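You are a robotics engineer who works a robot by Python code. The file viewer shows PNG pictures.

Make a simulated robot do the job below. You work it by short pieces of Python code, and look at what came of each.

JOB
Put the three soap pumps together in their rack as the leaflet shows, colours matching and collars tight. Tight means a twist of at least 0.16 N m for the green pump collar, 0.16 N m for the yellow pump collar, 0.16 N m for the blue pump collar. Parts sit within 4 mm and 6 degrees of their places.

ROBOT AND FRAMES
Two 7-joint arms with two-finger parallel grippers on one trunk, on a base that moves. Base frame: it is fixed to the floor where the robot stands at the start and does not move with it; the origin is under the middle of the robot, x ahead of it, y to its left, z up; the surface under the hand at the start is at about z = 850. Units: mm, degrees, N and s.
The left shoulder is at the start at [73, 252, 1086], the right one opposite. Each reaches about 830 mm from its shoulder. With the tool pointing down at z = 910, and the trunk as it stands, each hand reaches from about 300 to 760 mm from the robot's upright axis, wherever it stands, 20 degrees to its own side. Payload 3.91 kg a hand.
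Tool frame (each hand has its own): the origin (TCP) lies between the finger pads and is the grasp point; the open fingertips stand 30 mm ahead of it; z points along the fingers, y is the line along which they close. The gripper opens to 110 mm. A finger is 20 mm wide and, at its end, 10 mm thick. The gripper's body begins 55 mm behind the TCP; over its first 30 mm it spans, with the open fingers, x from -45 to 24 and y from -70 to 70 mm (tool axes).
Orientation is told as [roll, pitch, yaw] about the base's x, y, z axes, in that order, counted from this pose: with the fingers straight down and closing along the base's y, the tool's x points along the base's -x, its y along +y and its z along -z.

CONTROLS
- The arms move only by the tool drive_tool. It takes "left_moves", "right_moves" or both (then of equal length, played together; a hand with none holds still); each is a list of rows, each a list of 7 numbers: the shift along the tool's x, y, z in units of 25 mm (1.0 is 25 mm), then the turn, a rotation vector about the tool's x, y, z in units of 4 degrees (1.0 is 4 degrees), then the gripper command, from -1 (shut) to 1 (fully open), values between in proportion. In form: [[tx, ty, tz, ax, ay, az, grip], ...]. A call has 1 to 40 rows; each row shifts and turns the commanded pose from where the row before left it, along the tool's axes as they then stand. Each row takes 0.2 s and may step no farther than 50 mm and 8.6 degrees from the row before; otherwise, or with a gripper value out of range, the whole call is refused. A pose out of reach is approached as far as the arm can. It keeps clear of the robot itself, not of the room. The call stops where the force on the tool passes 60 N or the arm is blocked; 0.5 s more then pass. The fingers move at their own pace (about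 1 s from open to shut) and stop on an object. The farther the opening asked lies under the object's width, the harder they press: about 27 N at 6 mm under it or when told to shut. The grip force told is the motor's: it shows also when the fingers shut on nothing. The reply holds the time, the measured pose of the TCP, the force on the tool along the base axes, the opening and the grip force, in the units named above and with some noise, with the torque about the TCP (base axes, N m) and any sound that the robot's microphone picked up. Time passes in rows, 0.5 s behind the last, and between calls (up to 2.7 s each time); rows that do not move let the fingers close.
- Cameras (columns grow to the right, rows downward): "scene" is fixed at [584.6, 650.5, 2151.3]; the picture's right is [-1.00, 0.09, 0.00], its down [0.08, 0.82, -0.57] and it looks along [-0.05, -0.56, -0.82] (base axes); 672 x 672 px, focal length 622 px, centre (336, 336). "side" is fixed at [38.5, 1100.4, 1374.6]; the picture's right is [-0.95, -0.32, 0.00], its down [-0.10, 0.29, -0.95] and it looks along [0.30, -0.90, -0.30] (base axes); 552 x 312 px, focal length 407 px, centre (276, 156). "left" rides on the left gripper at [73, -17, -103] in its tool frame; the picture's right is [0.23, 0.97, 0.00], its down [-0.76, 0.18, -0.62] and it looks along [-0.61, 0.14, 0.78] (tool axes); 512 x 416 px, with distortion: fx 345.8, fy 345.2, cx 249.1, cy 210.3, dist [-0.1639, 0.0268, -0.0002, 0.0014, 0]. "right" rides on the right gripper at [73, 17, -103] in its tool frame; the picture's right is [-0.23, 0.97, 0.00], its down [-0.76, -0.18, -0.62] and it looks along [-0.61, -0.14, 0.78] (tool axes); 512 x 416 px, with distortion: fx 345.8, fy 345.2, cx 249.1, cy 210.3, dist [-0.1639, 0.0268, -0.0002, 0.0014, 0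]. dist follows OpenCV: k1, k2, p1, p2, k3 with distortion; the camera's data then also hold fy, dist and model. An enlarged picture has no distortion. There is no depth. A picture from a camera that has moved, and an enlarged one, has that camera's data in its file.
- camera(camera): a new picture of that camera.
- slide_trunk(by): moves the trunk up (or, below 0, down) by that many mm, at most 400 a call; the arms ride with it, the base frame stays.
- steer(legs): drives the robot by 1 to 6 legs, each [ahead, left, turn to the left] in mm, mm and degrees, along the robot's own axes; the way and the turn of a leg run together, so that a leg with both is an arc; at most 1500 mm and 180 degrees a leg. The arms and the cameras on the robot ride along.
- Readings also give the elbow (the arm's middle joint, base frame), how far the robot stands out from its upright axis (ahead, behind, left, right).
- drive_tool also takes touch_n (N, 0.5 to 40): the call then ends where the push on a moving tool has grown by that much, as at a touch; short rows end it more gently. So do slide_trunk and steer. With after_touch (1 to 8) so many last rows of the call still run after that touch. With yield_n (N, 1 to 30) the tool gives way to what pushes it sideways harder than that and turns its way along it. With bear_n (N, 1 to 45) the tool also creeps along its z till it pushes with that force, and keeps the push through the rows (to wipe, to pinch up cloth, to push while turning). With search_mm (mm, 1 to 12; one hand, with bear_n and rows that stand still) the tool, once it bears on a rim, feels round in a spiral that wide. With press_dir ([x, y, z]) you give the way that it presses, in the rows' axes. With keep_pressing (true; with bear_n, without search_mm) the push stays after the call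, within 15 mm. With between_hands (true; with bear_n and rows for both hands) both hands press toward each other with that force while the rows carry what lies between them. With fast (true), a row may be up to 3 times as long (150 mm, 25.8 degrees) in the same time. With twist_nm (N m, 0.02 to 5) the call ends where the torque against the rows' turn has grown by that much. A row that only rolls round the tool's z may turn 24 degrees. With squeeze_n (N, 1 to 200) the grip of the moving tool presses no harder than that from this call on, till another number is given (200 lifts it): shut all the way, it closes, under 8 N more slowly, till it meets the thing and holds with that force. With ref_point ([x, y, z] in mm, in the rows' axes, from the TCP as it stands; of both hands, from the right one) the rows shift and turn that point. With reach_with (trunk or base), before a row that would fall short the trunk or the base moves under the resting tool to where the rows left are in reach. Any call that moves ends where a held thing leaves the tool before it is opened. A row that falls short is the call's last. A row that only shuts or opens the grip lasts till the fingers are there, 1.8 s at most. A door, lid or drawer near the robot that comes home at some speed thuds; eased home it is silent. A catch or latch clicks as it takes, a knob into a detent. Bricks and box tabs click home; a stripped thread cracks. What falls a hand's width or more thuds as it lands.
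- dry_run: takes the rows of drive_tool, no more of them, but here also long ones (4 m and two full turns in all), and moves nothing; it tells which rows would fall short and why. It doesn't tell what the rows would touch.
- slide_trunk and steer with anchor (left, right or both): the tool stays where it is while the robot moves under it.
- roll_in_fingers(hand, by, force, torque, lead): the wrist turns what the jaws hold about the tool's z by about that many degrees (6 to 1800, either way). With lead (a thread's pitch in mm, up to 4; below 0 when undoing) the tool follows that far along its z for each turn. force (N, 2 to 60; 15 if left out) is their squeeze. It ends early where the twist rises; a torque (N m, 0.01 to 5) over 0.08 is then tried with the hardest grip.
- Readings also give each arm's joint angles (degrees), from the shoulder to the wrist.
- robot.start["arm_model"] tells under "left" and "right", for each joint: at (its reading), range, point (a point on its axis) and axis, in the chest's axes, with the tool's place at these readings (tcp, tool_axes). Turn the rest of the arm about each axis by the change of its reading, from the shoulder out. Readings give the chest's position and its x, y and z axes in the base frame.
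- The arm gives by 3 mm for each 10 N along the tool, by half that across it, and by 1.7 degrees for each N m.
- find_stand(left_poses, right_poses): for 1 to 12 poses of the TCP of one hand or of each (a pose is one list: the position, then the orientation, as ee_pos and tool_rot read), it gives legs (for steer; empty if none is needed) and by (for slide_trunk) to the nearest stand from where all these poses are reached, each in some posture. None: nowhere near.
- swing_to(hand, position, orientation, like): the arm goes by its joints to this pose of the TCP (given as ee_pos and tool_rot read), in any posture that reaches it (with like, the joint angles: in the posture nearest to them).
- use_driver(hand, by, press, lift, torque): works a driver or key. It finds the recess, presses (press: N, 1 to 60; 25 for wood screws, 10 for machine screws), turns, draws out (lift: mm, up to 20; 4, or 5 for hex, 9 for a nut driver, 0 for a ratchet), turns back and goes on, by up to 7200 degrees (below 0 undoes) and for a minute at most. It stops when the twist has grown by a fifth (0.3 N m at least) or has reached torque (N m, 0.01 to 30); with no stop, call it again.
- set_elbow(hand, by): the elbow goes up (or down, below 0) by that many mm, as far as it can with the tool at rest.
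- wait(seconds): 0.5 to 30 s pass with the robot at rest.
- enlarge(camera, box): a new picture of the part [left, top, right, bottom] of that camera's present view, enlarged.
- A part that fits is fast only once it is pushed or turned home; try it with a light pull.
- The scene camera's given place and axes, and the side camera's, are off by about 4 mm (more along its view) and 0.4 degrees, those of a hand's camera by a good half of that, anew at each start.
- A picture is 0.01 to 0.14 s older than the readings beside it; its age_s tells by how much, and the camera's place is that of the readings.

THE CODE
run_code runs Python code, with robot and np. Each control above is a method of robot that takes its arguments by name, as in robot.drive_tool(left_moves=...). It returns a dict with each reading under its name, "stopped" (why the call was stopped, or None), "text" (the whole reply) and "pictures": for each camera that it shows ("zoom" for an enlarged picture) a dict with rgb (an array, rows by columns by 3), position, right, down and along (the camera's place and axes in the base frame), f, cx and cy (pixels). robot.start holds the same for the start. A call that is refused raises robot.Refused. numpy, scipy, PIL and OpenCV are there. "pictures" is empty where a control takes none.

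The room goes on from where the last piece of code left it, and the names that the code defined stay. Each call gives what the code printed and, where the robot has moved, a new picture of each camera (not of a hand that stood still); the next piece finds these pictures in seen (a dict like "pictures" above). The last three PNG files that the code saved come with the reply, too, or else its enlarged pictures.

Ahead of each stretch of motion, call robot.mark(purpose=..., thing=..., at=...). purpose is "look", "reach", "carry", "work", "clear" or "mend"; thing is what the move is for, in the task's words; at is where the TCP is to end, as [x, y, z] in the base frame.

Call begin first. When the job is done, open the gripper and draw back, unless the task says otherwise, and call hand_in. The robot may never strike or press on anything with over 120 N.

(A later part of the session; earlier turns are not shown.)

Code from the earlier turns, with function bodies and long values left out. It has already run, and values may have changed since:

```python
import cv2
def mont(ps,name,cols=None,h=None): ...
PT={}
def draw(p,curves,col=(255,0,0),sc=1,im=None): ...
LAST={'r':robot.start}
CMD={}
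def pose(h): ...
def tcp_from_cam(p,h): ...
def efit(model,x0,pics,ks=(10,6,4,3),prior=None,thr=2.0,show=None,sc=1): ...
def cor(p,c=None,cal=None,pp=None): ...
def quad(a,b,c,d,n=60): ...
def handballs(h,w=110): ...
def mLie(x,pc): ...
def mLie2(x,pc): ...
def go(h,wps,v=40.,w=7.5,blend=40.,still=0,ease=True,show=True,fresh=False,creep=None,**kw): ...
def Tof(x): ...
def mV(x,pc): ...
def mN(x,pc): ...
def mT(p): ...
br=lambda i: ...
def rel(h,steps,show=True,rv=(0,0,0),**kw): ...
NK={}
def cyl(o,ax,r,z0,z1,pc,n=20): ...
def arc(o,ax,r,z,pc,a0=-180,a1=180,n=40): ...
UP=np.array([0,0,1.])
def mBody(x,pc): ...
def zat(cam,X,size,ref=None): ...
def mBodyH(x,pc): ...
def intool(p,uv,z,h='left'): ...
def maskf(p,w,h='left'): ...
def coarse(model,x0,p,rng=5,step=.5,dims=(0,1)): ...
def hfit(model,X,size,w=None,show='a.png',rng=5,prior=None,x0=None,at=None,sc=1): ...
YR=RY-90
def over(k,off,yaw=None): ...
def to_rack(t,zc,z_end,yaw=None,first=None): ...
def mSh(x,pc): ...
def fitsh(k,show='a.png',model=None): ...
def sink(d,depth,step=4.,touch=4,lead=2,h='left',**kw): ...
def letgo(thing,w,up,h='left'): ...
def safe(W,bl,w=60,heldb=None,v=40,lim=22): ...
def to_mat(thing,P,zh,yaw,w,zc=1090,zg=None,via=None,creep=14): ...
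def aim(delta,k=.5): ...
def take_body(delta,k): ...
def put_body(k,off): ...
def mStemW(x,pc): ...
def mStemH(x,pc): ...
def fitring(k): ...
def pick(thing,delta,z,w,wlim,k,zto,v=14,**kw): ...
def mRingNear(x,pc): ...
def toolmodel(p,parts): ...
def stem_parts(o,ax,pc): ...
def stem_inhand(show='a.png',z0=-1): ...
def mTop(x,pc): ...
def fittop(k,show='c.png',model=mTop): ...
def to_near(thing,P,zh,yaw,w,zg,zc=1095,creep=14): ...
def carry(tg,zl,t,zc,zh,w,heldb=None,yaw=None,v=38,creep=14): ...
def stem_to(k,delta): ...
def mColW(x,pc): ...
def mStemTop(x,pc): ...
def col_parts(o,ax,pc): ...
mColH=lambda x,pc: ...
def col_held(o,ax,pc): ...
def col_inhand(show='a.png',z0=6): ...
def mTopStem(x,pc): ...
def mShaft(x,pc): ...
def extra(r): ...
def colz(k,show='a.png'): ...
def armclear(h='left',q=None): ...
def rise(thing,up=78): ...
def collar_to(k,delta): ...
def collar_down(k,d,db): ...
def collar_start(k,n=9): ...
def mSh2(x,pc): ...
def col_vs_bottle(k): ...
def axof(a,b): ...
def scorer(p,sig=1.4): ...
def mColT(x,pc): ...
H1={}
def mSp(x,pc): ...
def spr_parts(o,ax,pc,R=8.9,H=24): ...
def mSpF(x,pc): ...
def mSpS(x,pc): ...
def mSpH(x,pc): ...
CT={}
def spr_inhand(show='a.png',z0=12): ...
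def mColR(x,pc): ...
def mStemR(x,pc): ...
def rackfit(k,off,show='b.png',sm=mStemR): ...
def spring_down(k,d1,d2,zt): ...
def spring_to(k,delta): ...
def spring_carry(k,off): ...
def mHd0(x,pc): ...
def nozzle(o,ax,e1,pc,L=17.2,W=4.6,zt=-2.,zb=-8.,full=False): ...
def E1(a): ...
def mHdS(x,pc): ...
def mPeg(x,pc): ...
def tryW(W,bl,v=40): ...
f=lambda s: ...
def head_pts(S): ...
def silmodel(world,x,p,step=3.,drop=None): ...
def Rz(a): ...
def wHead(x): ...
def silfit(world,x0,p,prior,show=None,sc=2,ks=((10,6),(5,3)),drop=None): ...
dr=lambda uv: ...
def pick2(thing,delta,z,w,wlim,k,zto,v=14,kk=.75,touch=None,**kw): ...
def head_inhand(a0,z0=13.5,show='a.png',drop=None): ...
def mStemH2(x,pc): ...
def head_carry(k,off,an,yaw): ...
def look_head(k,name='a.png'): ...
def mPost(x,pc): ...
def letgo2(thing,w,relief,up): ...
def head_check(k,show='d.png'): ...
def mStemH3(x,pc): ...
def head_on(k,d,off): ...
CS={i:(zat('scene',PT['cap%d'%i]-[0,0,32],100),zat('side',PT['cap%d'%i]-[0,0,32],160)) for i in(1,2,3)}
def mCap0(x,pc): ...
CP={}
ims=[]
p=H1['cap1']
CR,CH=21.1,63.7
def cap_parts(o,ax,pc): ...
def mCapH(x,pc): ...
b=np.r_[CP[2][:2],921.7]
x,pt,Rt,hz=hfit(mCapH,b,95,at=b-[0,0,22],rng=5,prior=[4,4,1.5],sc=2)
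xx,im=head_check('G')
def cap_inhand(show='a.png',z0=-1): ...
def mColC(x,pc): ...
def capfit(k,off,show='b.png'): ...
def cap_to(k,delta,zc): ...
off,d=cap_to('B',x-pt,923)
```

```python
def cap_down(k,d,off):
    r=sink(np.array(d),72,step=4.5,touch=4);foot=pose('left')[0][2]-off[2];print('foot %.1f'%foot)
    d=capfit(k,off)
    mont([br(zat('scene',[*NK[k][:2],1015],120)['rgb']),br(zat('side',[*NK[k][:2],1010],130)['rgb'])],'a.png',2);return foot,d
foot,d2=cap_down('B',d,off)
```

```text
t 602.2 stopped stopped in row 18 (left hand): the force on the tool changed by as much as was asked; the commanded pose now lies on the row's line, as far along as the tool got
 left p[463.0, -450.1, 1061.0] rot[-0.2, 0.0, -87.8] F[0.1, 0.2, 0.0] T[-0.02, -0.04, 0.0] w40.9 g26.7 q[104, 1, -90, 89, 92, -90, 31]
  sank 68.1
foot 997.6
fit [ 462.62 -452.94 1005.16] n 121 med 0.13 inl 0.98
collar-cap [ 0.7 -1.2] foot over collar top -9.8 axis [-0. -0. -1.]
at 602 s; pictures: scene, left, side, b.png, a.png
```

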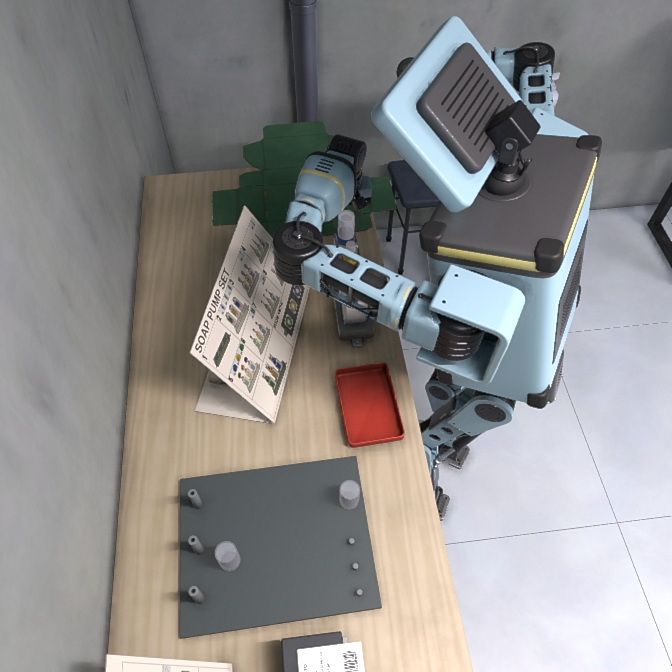

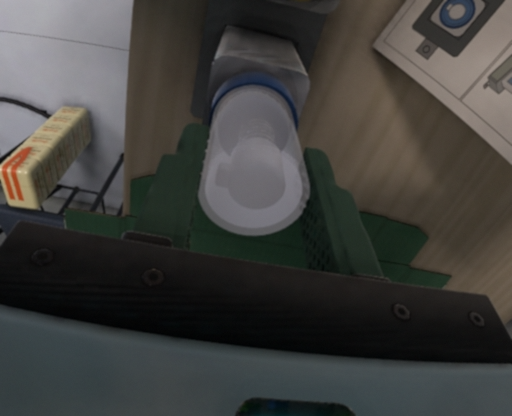

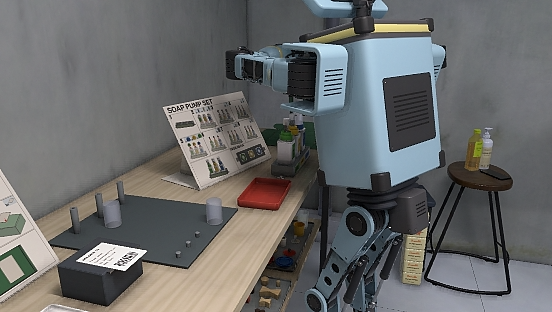

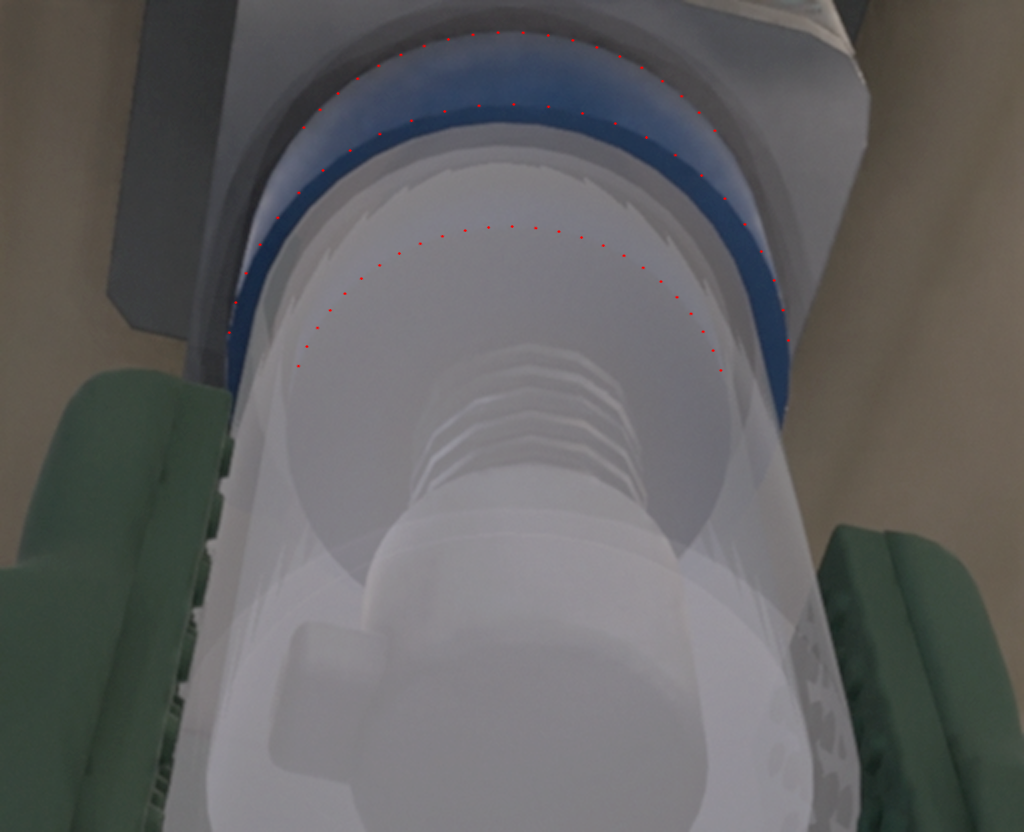

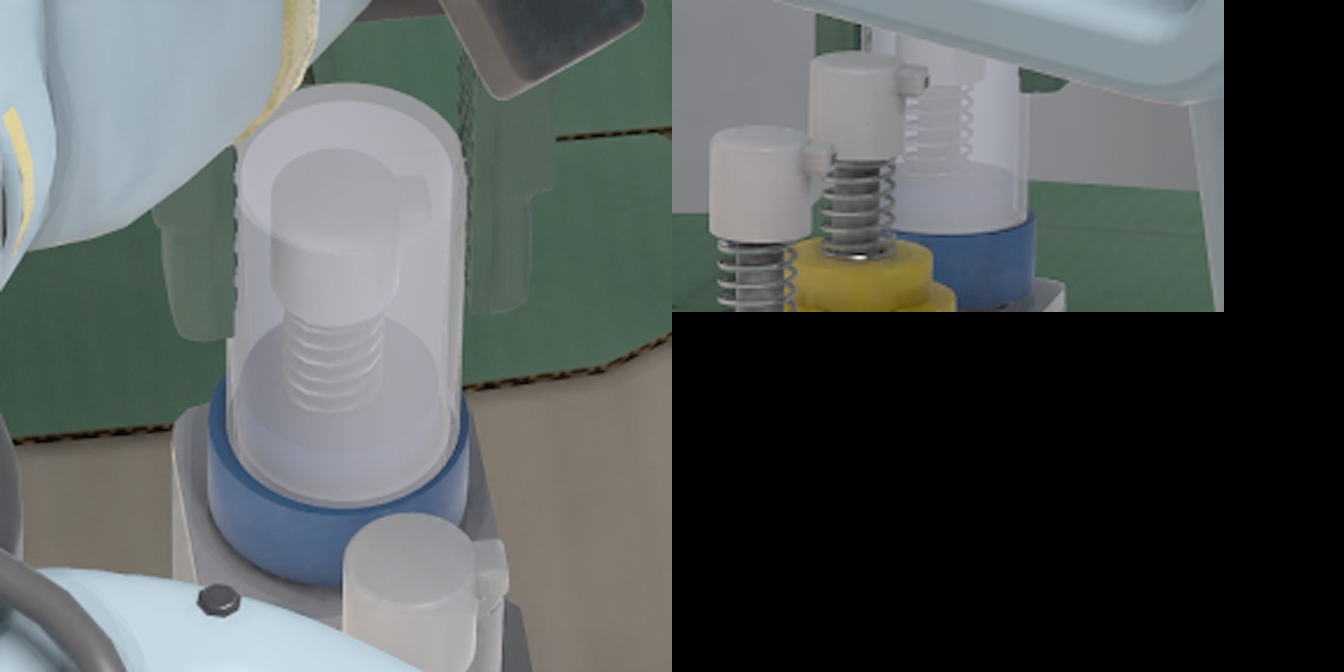

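```python
p=pose('left')[0];robot.mark(purpose='work',thing='clear cap',at=[float(p[0]),float(p[1]),float(p[2]-1)])
r=rel('left',[(0,0,-z,0) for z in (2,4,6,7)],touch_n=18)
d2=capfit('B',off)
mont([br(zat('scene',[*NK['B'][:2],1015],120)['rgb']),br(zat('side',[*NK['B'][:2],1010],130)['rgb'])],'a.png',2)
```

```text
t 603.2 stopped None
 left p[463.3, -450.3, 1060.8] rot[-0.2, 0.1, -87.8] F[0.0, 0.1, 14.6] T[0.14, -0.04, 0.0] w40.9 g27.2 q[104, 1, -90, 89, 92, -90, 31]
fit [ 462.92 -452.99 1004.75] n 120 med 0.22 inl 0.99
collar-cap [ 0.8 -1.2] foot over collar top -9.6 axis [-0.  0. -1.]
at 603 s; pictures: scene, side, b.png, a.png
```

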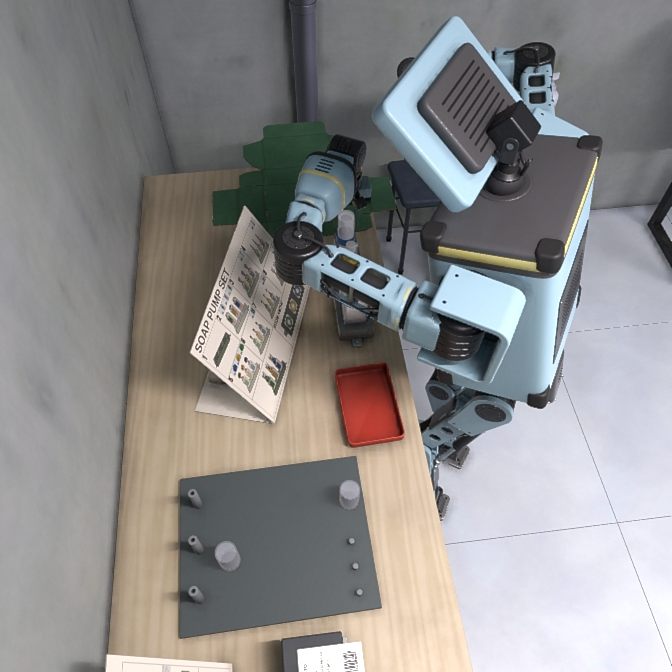

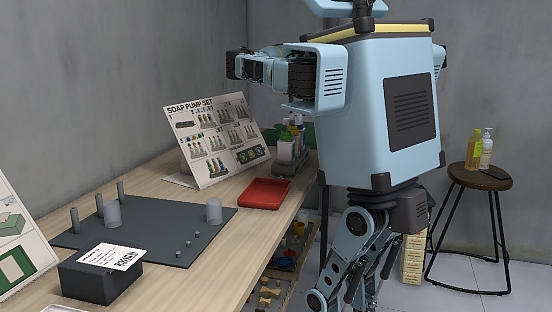

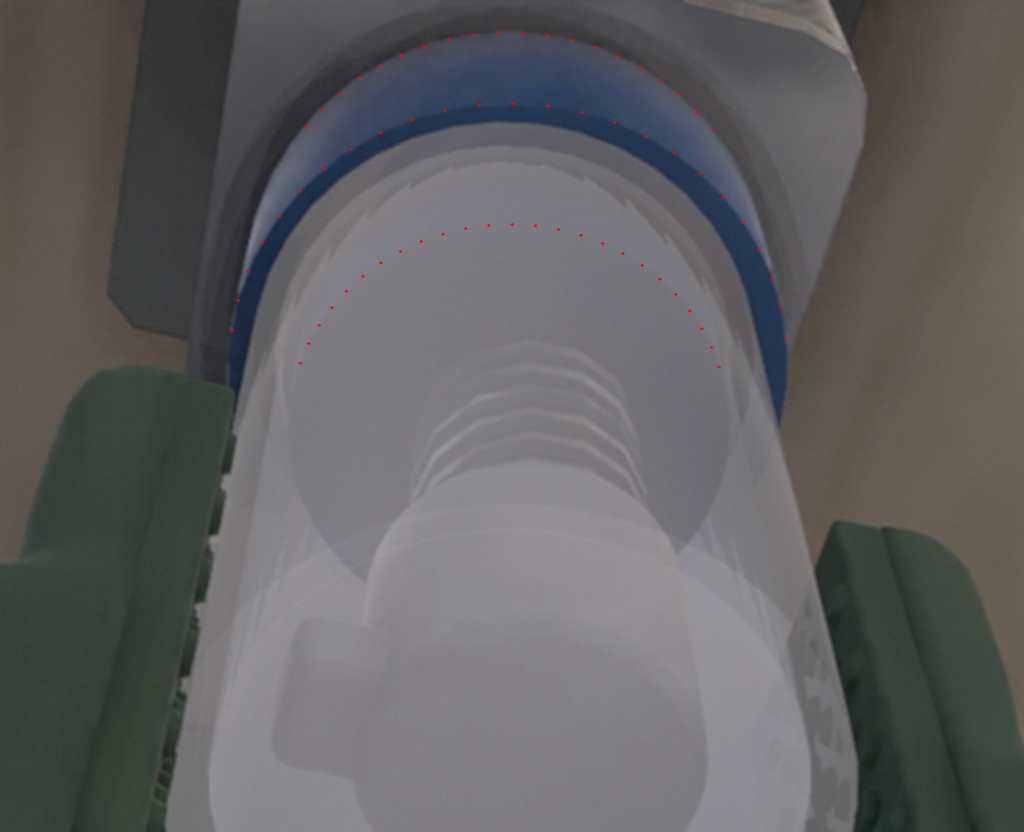

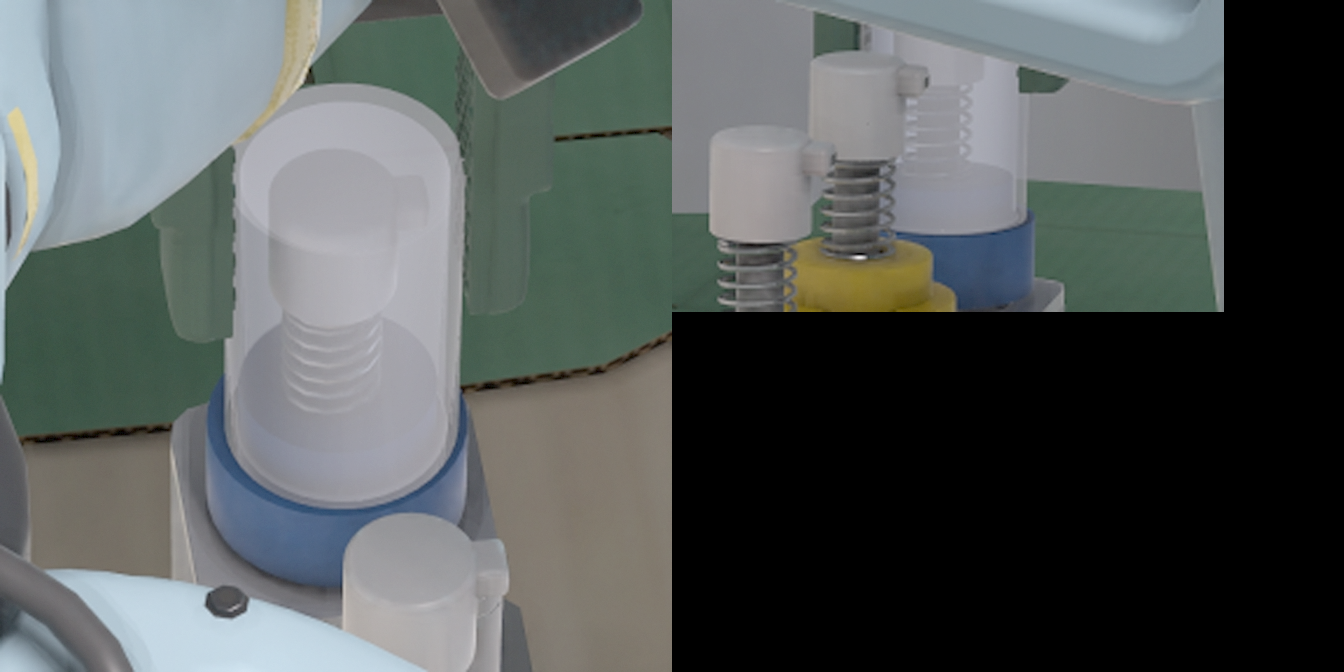

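```python
letgo2('clear cap',58,5,52)
b=np.r_[CP[3][:2],921.7]
r=to_mat('clear cap',b,971,-40,58,zc=1108,zg=921)
x,pt,Rt,hz=hfit(mCapH,b,95,at=b-[0,0,22],rng=5,prior=[4,4,1.5],sc=2)
mont([br(zat('scene',[*NK['B'][:2],1020],130)['rgb']),br(zat('side',[460,-380,1020],200)['rgb'])],'b.png')
```

```text
let go [464.1, -451.4, 1111.7] None 57.9 []
  leaflet 109; 24 every row is in reach
t 610.6 stopped None
 left p[766.2, 298.1, 968.6] rot[-0.2, 0.2, -39.7] F[0.4, -1.2, -0.5] T[-0.02, 0.02, -0.01] w57.9 g0.0 q[93, 98, -95, 79, 95, -75, -30]
  off [-3.6  3.6 -2.4] rows 27 elbow [465.8, 318.3, 1236.8]
fit [769.97 295.89 922.35] n 167 med 0.14 inl 0.99
  cam tcp [765.2 298.5 969. ] part-tcp [  4.7  -2.6 -46.7] in tool [-5.4  1.  46.7]
at 611 s; pictures: scene, left, side, a.png, b.png
```

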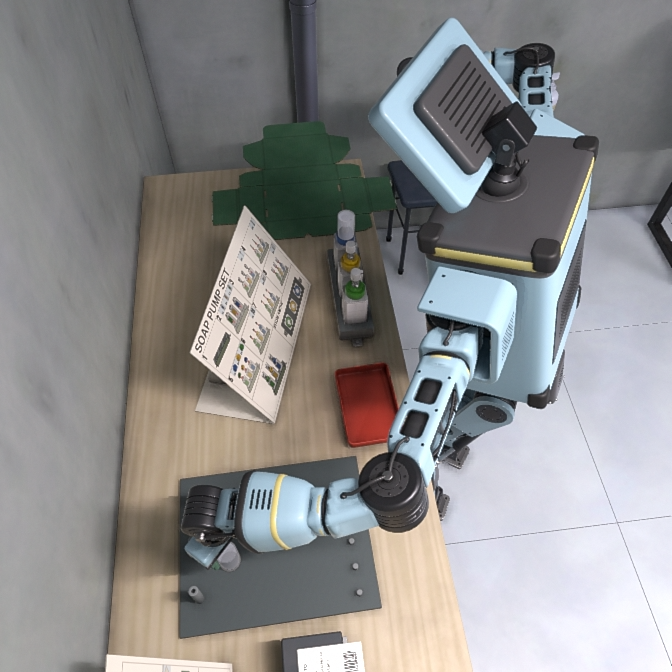

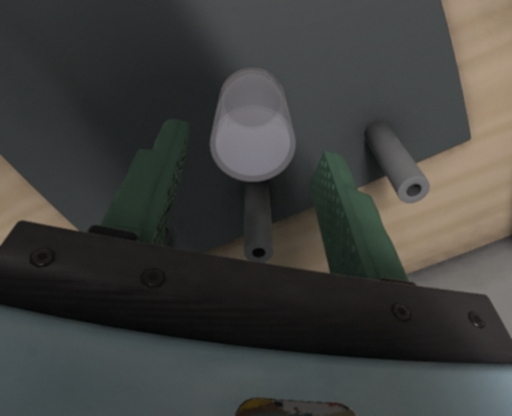

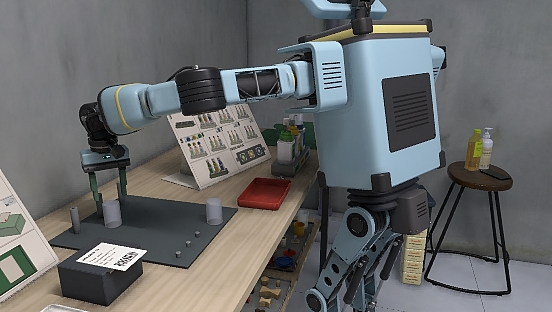

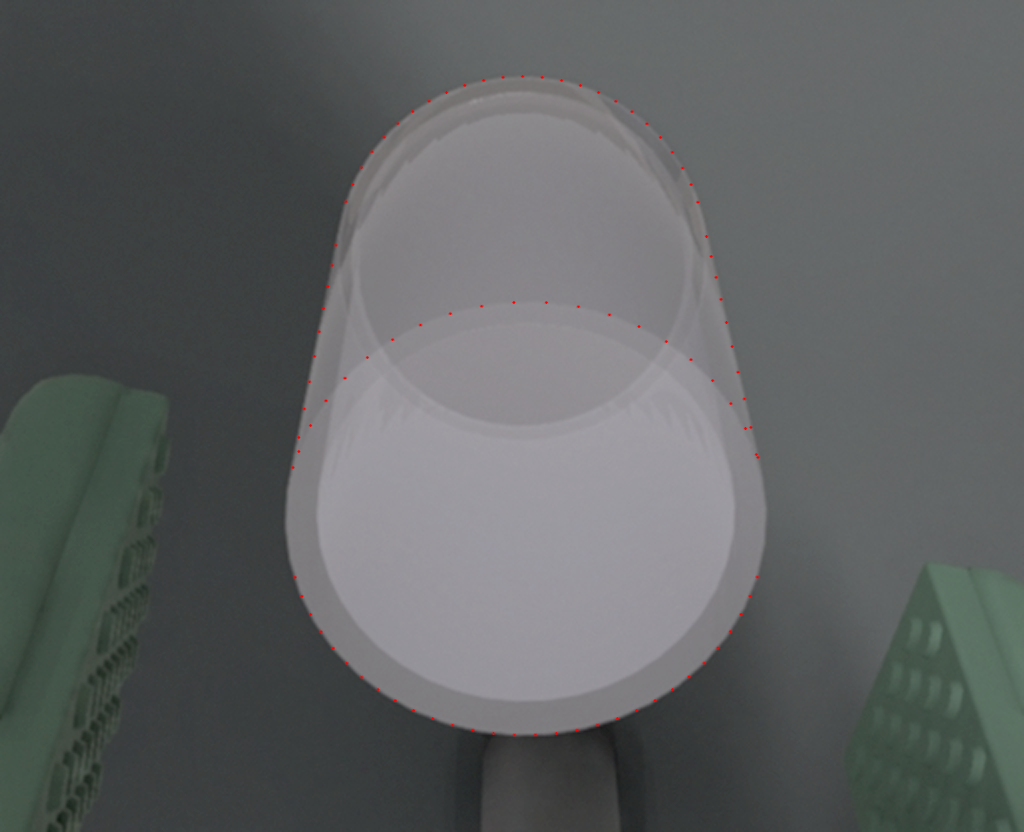

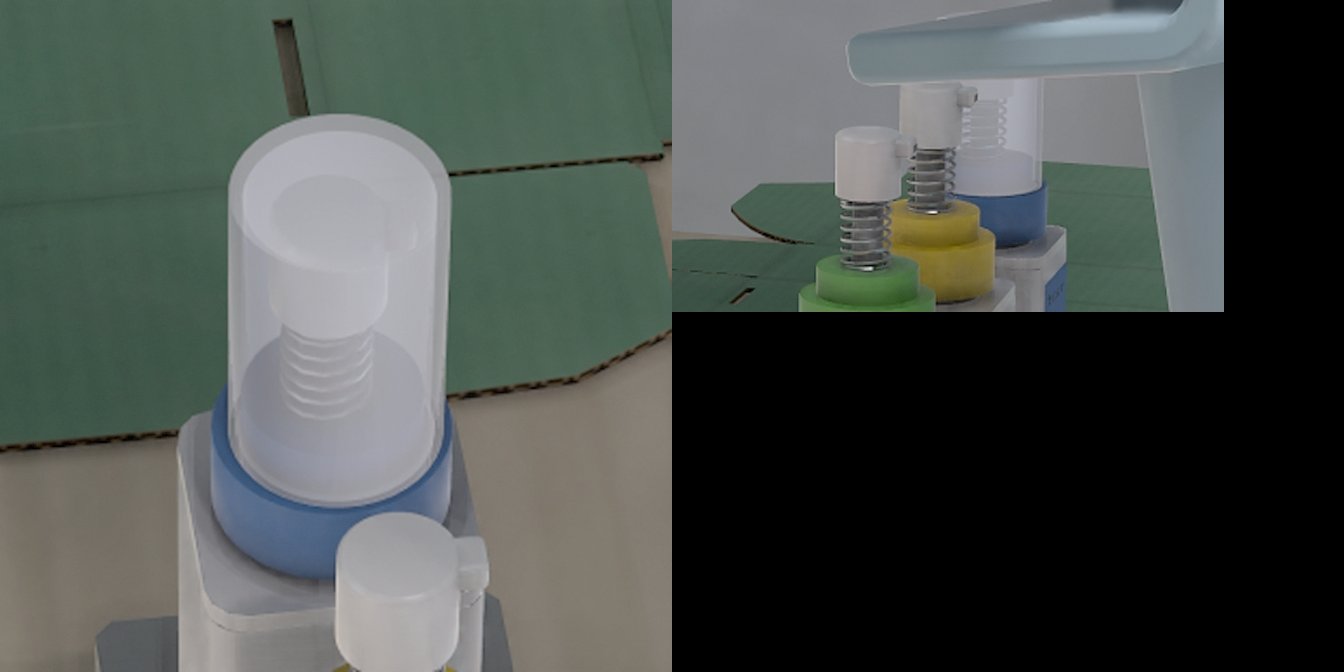

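```python
off,d=cap_to('Y',x-pt,923.5)
```

```text
t 612.4 stopped None
 left p[768.9, 295.5, 921.8] rot[-0.2, 0.2, -39.7] F[0.5, 0.6, 0.3] T[0.01, 0.01, 0.03] w52.4 g0.1 q[88, 95, -100, 75, 98, -67, -31]
  off [-4.7  2.7 -1.7] rows 6 elbow [487.2, 309.9, 1231.8]
t 613.4 stopped None
 left p[769.0, 295.4, 922.0] rot[-0.2, 0.2, -39.7] F[-0.8, 0.7, 0.3] T[0.03, 0.05, 0.01] w41.5 g27.4 q[88, 95, -100, 75, 98, -67, -31]
fit [-2.29 -0.8   0.2  -0.2 ] n 124 med 0.18 inl 0.99
  cap foot in tool [-2.5 -0.2 62.9]
  leaflet 105; 25 every row is in reach
t 619.6 stopped None
 left p[460.3, -360.6, 1129.5] rot[0.2, -0.2, -88.1] F[0.1, 0.3, 0.9] T[-0.04, -0.03, 0.01] w41.5 g26.5 q[110, 14, -82, 110, 100, -97, 40]
  off [ 0.2  0.5 -0.4] rows 28 elbow [622.6, -97.8, 1279.9]
fit [ 459.06 -364.88 1007.8 ] n 113 med 0.24 inl 0.91
collar-cap [ 0.6 -1.9] foot over collar top 58.2 axis [ 0. -0. -1.]
at 620 s; pictures: scene, left, side, a.png, b.png, c.png
```

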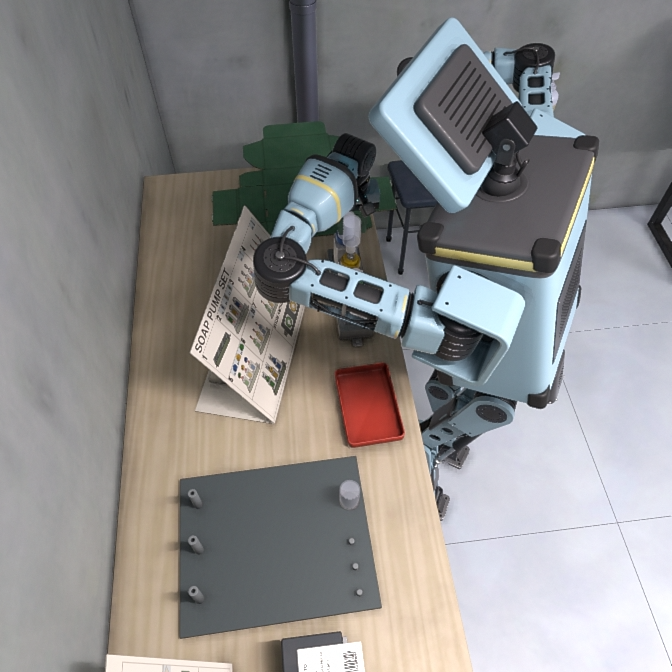

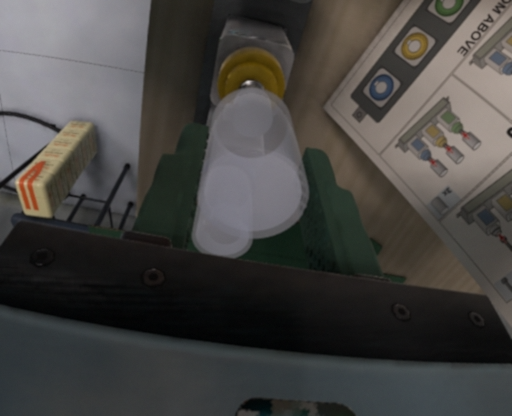

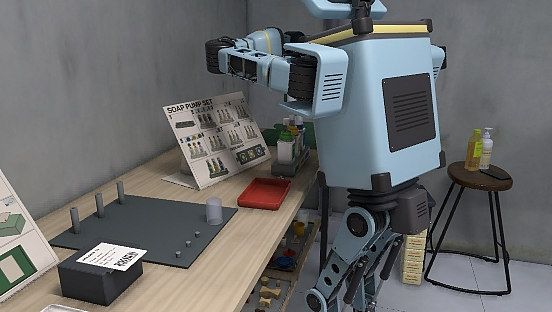

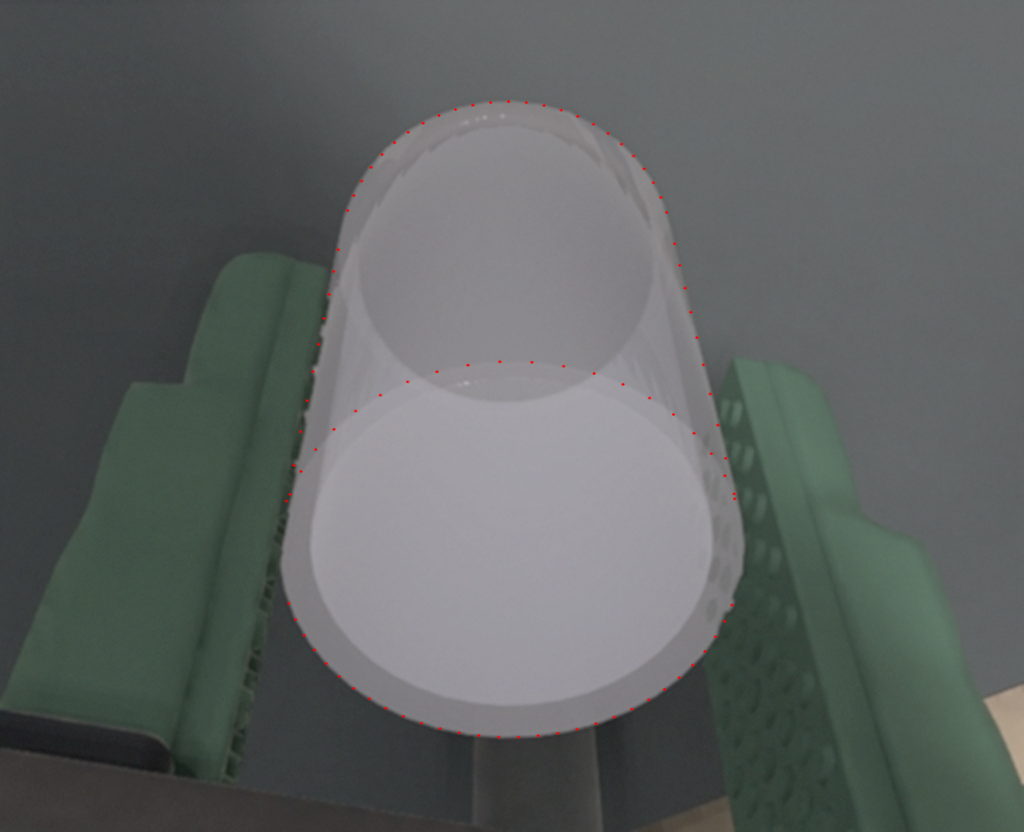

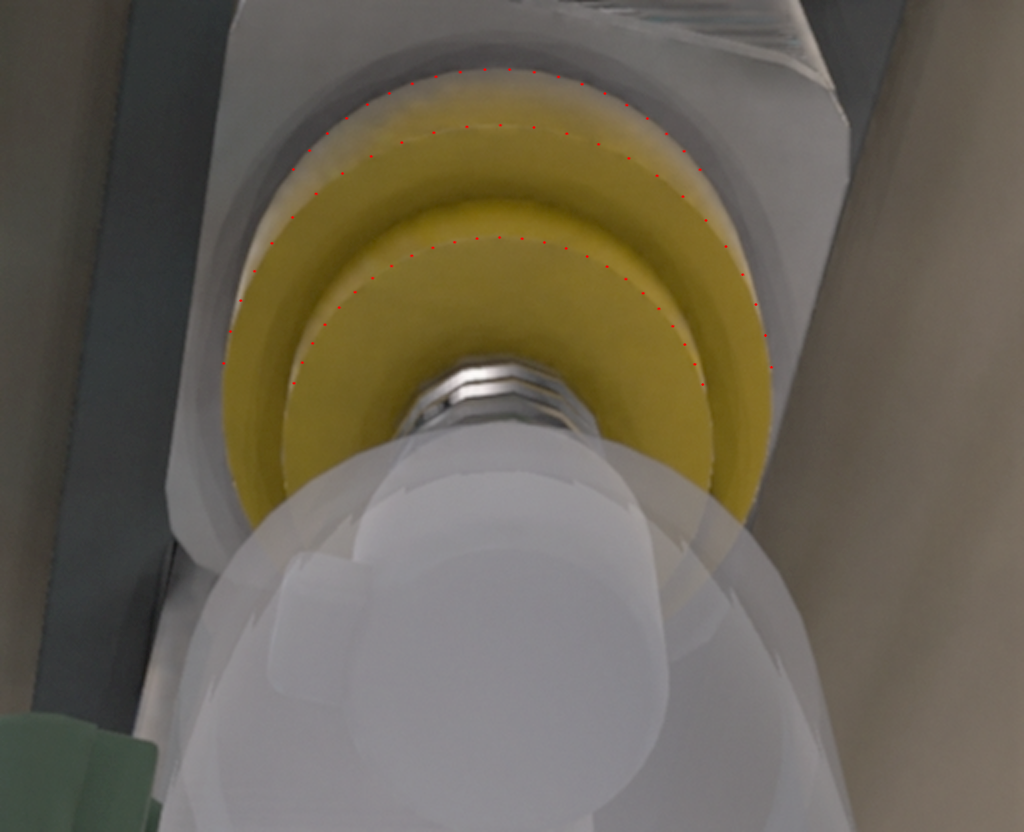

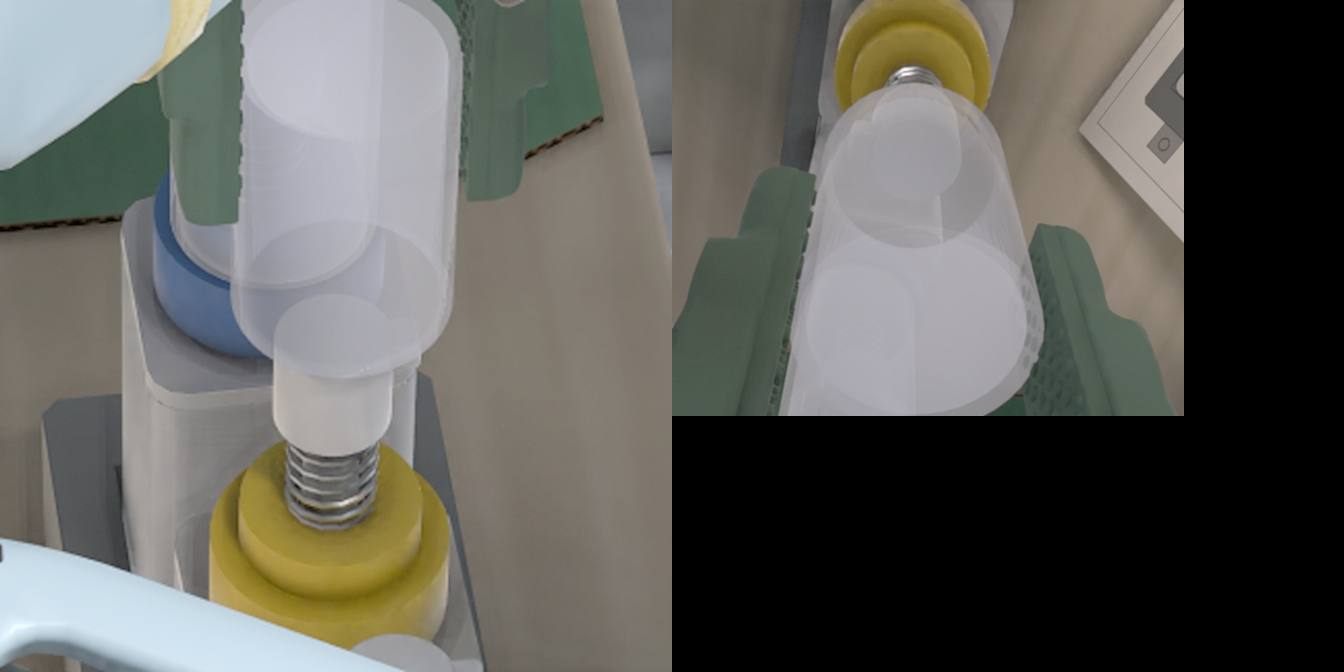

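```python
foot,d2=cap_down('Y',[1.0,-1.9],off)
```

```text
t 623.8 stopped stopped in row 18 (left hand): the force on the tool changed by as much as was asked; the commanded pose now lies on the row's line, as far along as the tool got
 left p[460.5, -362.1, 1061.3] rot[0.2, -0.2, -88.1] F[0.6, 0.3, 0.4] T[0.02, -0.03, 0.03] w41.5 g27.1 q[105, 14, -88, 111, 92, -91, 40]
  sank 68.2
foot 998.4
fit [ 460.65 -364.67 1006.54] n 115 med 0.15 inl 0.95
collar-cap [-0.6  0.1] foot over collar top -10.1 axis [ 0. -0. -1.]
at 624 s; pictures: scene, left, side, b.png, a.png
```

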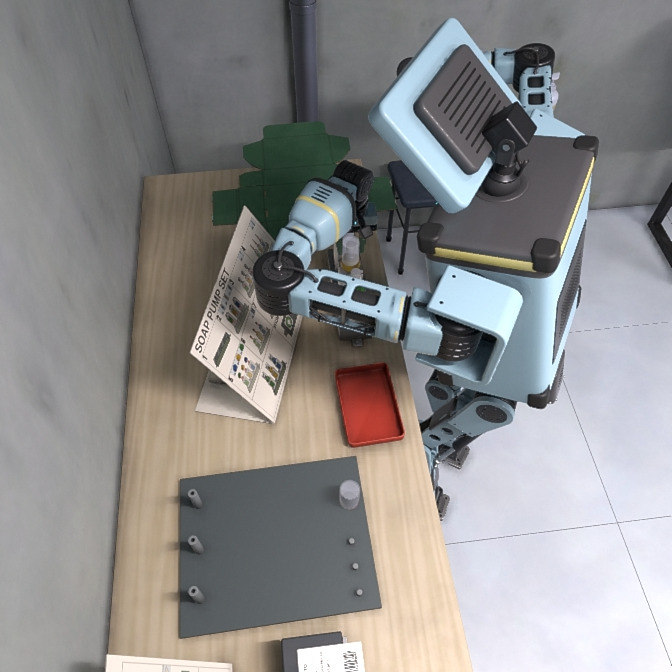

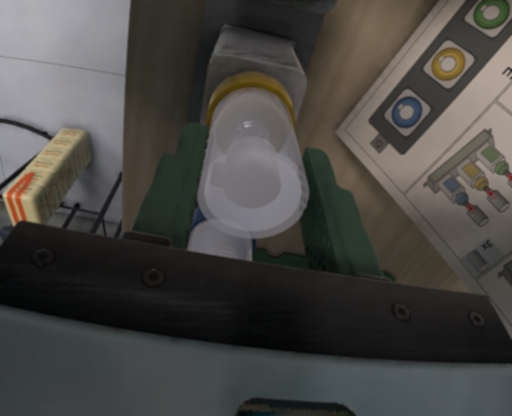

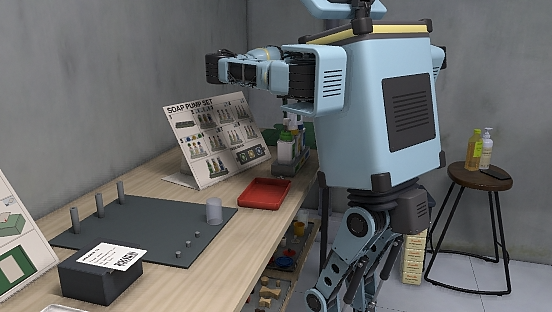

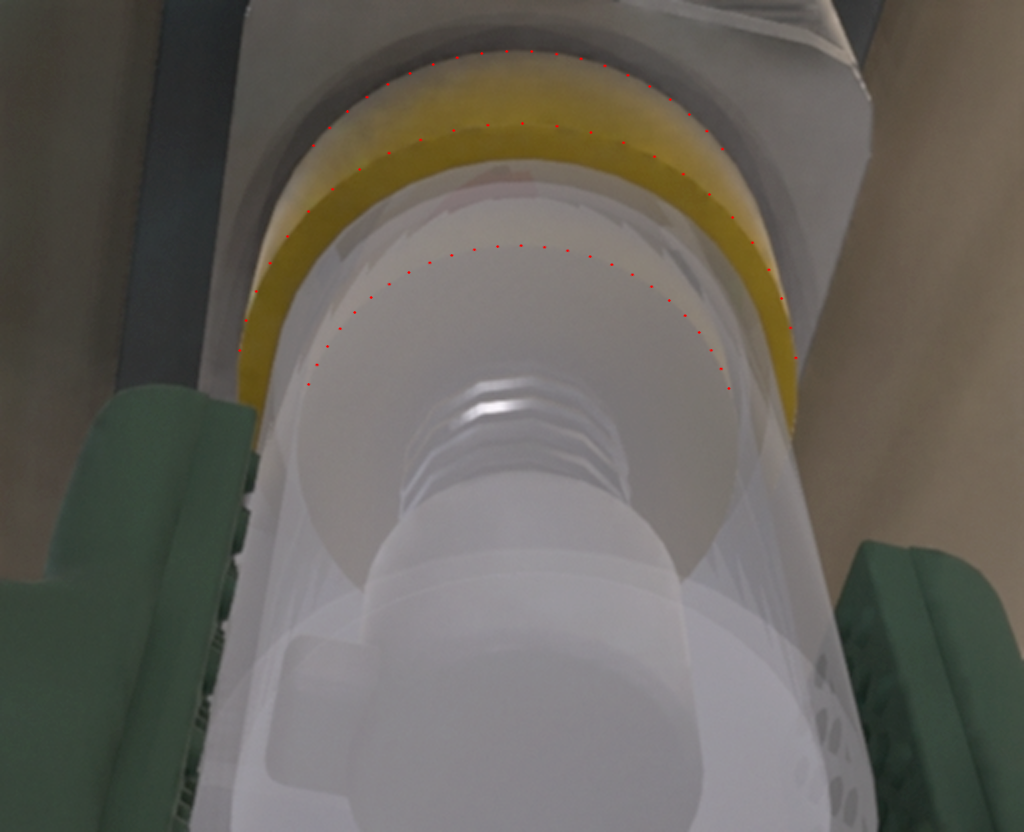

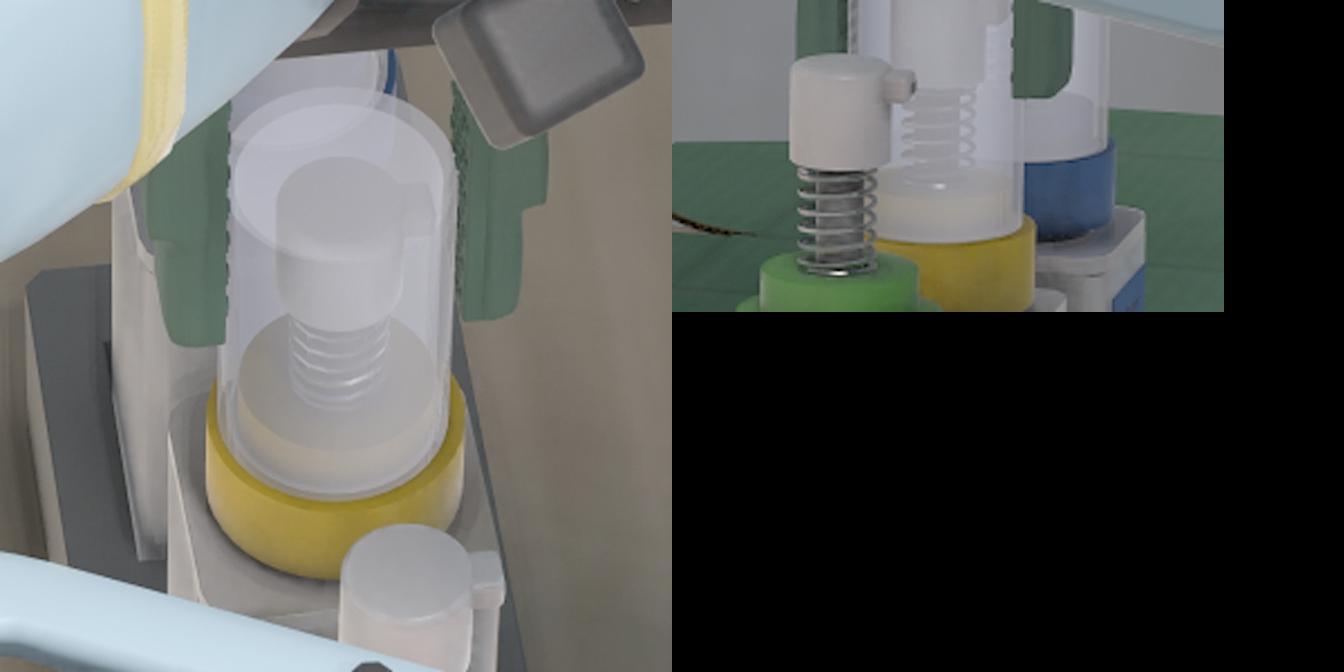

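```python
letgo('clear cap',58,52)
b=np.r_[CP[1][:2],921.7]
r=to_near('clear cap',b,971,-50,58,921,zc=1108)
x,pt,Rt,hz=hfit(mCapH,b,95,at=b-[0,0,22],rng=5,prior=[4,4,1.5],sc=2)
mont([br(zat('scene',[*NK['Y'][:2],1020],200)['rgb']),br(zat('side',[460,-380,1020],200)['rgb'])],'b.png')
```

```text
let go [460.9, -363.1, 1112.3] None 58.2
  leaflet 112; 19 every row is in reach
t 630.0 stopped None
 left p[515.4, 192.1, 972.4] rot[0.1, 0.2, -50.1] F[-0.7, 0.5, -0.3] T[0.02, -0.03, 0.01] w58.2 g0.1 q[101, 134, -106, 141, 77, -78, -12]
  off [-2.2  0.2  1.4] rows 22 elbow [260.2, 350.1, 1233.4]
fit [517.98 192.39 920.92] n 164 med 0.16 inl 1.00
  cam tcp [515.5 193.9 969.2] part-tcp [  2.5  -1.5 -48.3] in tool [-2.9  0.9 48.3]
at 630 s; pictures: scene, left, side, a.png, b.png
```

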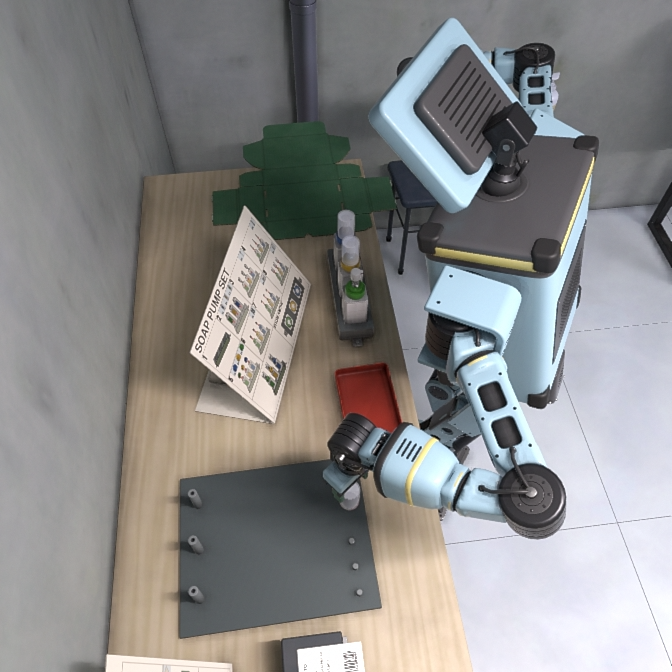

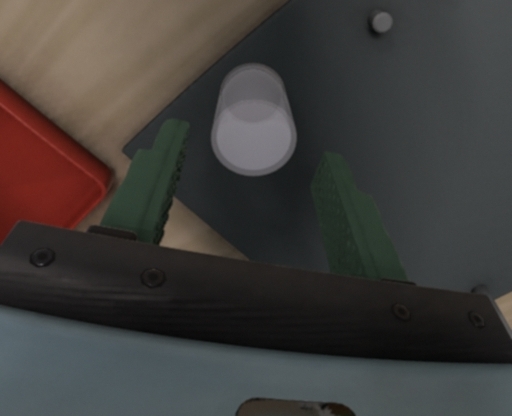

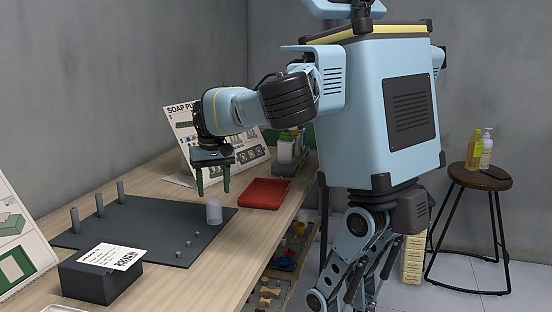

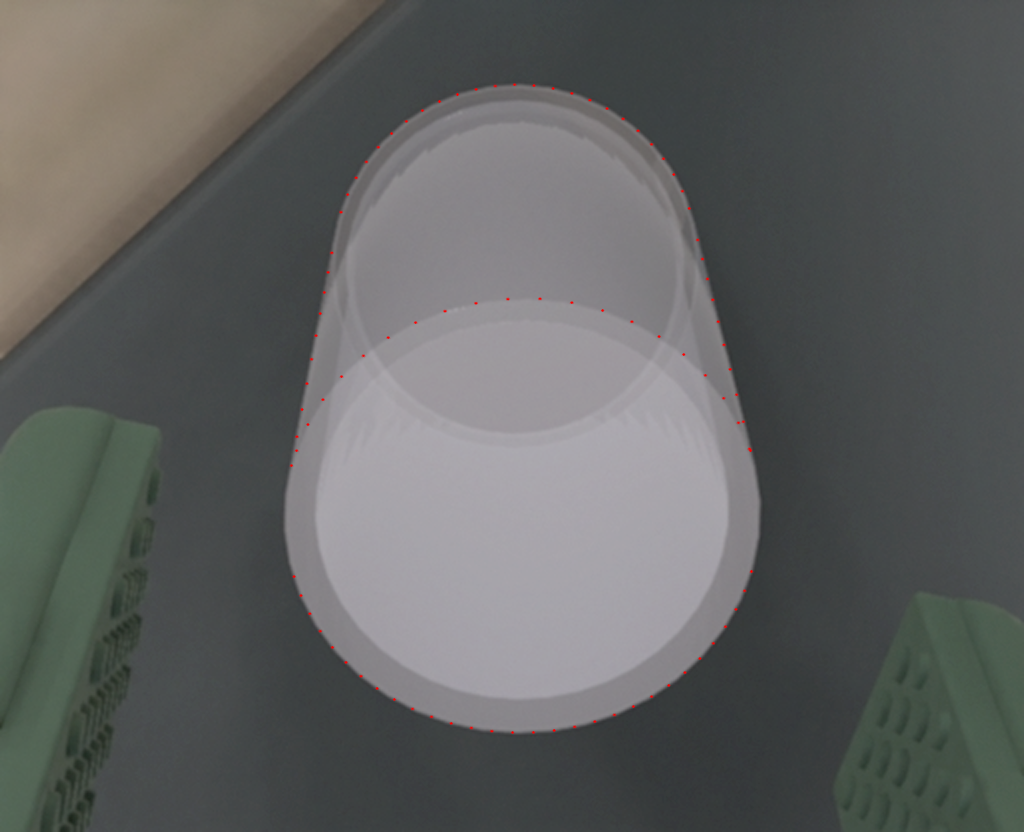

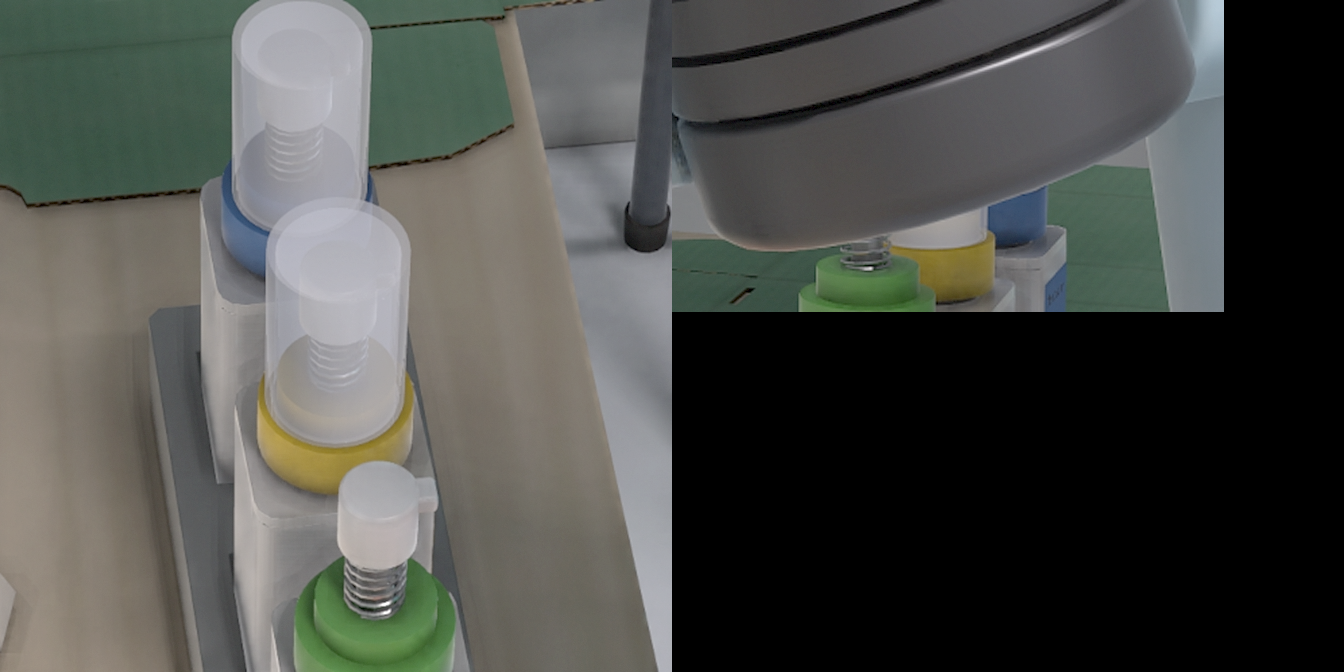

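```python
tg=pick2('clear cap',x-pt,922,52,(38,43.5),'G',1060)
off=cap_inhand();assert abs(off[0])<3.5 and 58<off[2]<68,off
k='G';t=over(k,off)+CT[k][:2]-NK[k][:2];y0=CMD['left'][1][2];f=lambda s:[0,0,y0+(YR-y0)*s];zh=1067+off[2]
W=[([*tg,958],f(0),None),([605,160,1030],f(.15),None),([640,30,1125],f(.45),None),([580,-180,1165],f(.78),None),([*t,1165],f(1),None),([*t,zh+14],f(1),None)];bl=[18,50,80,80,10]
safe(W,bl,42,np.array([(0,0,10,24),(0,0,45,28)]),v=38);r=go('left',W,v=38,blend=bl,creep=np.array([0,0,-14]));assert r['stopped'] is None
d=capfit(k,off)
mont([br(zat('scene',[*NK[k][:2],1050],130)['rgb']),br(zat('left',pose('left')[0]-[0,0,40],100)['rgb'])],'c.png')
```

```text
t 631.4 stopped None
 left p[517.0, 191.8, 922.2] rot[-0.1, 0.4, -50.2] F[0.6, -0.8, 0.5] T[-0.03, -0.02, -0.01] w52.5 g0.1 q[103, 130, -118, 137, 69, -71, -10]
  off [-2.5  1.3  0.2] rows 6 elbow [284.4, 354.7, 1221.6]
t 632.5 stopped None
 left p[517.2, 191.8, 922.3] rot[-0.1, 0.4, -49.7] F[0.7, 0.1, -0.6] T[-0.02, -0.02, 0.02] w41.0 g26.9 q[103, 131, -118, 137, 69, -71, -9]
fit [-0.15 -0.98  0.29 -0.11] n 133 med 0.11 inl 1.00
  cap foot in tool [-0.5 -0.1 62.7]
  leaflet 119; 20 every row is in reach
t 637.6 stopped None
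 left p[457.0, -276.1, 1128.7] rot[-0.3, 0.2, -87.9] F[0.3, -0.4, -0.3] T[-0.02, -0.02, 0.01] w41.0 g26.9 q[114, 26, -84, 126, 105, -92, 43]
  off [-0.4  0.6 -1. ] rows 23 elbow [640.7, -31.7, 1296.7]
fit [ 457.99 -276.44 1000.59] n 49 med 0.27 inl 0.92
collar-cap [ 0.4 -0.5] foot over collar top 64.8 axis [-0.  0. -1.]
at 638 s; pictures: scene, left, side, a.png, b.png, c.png
```

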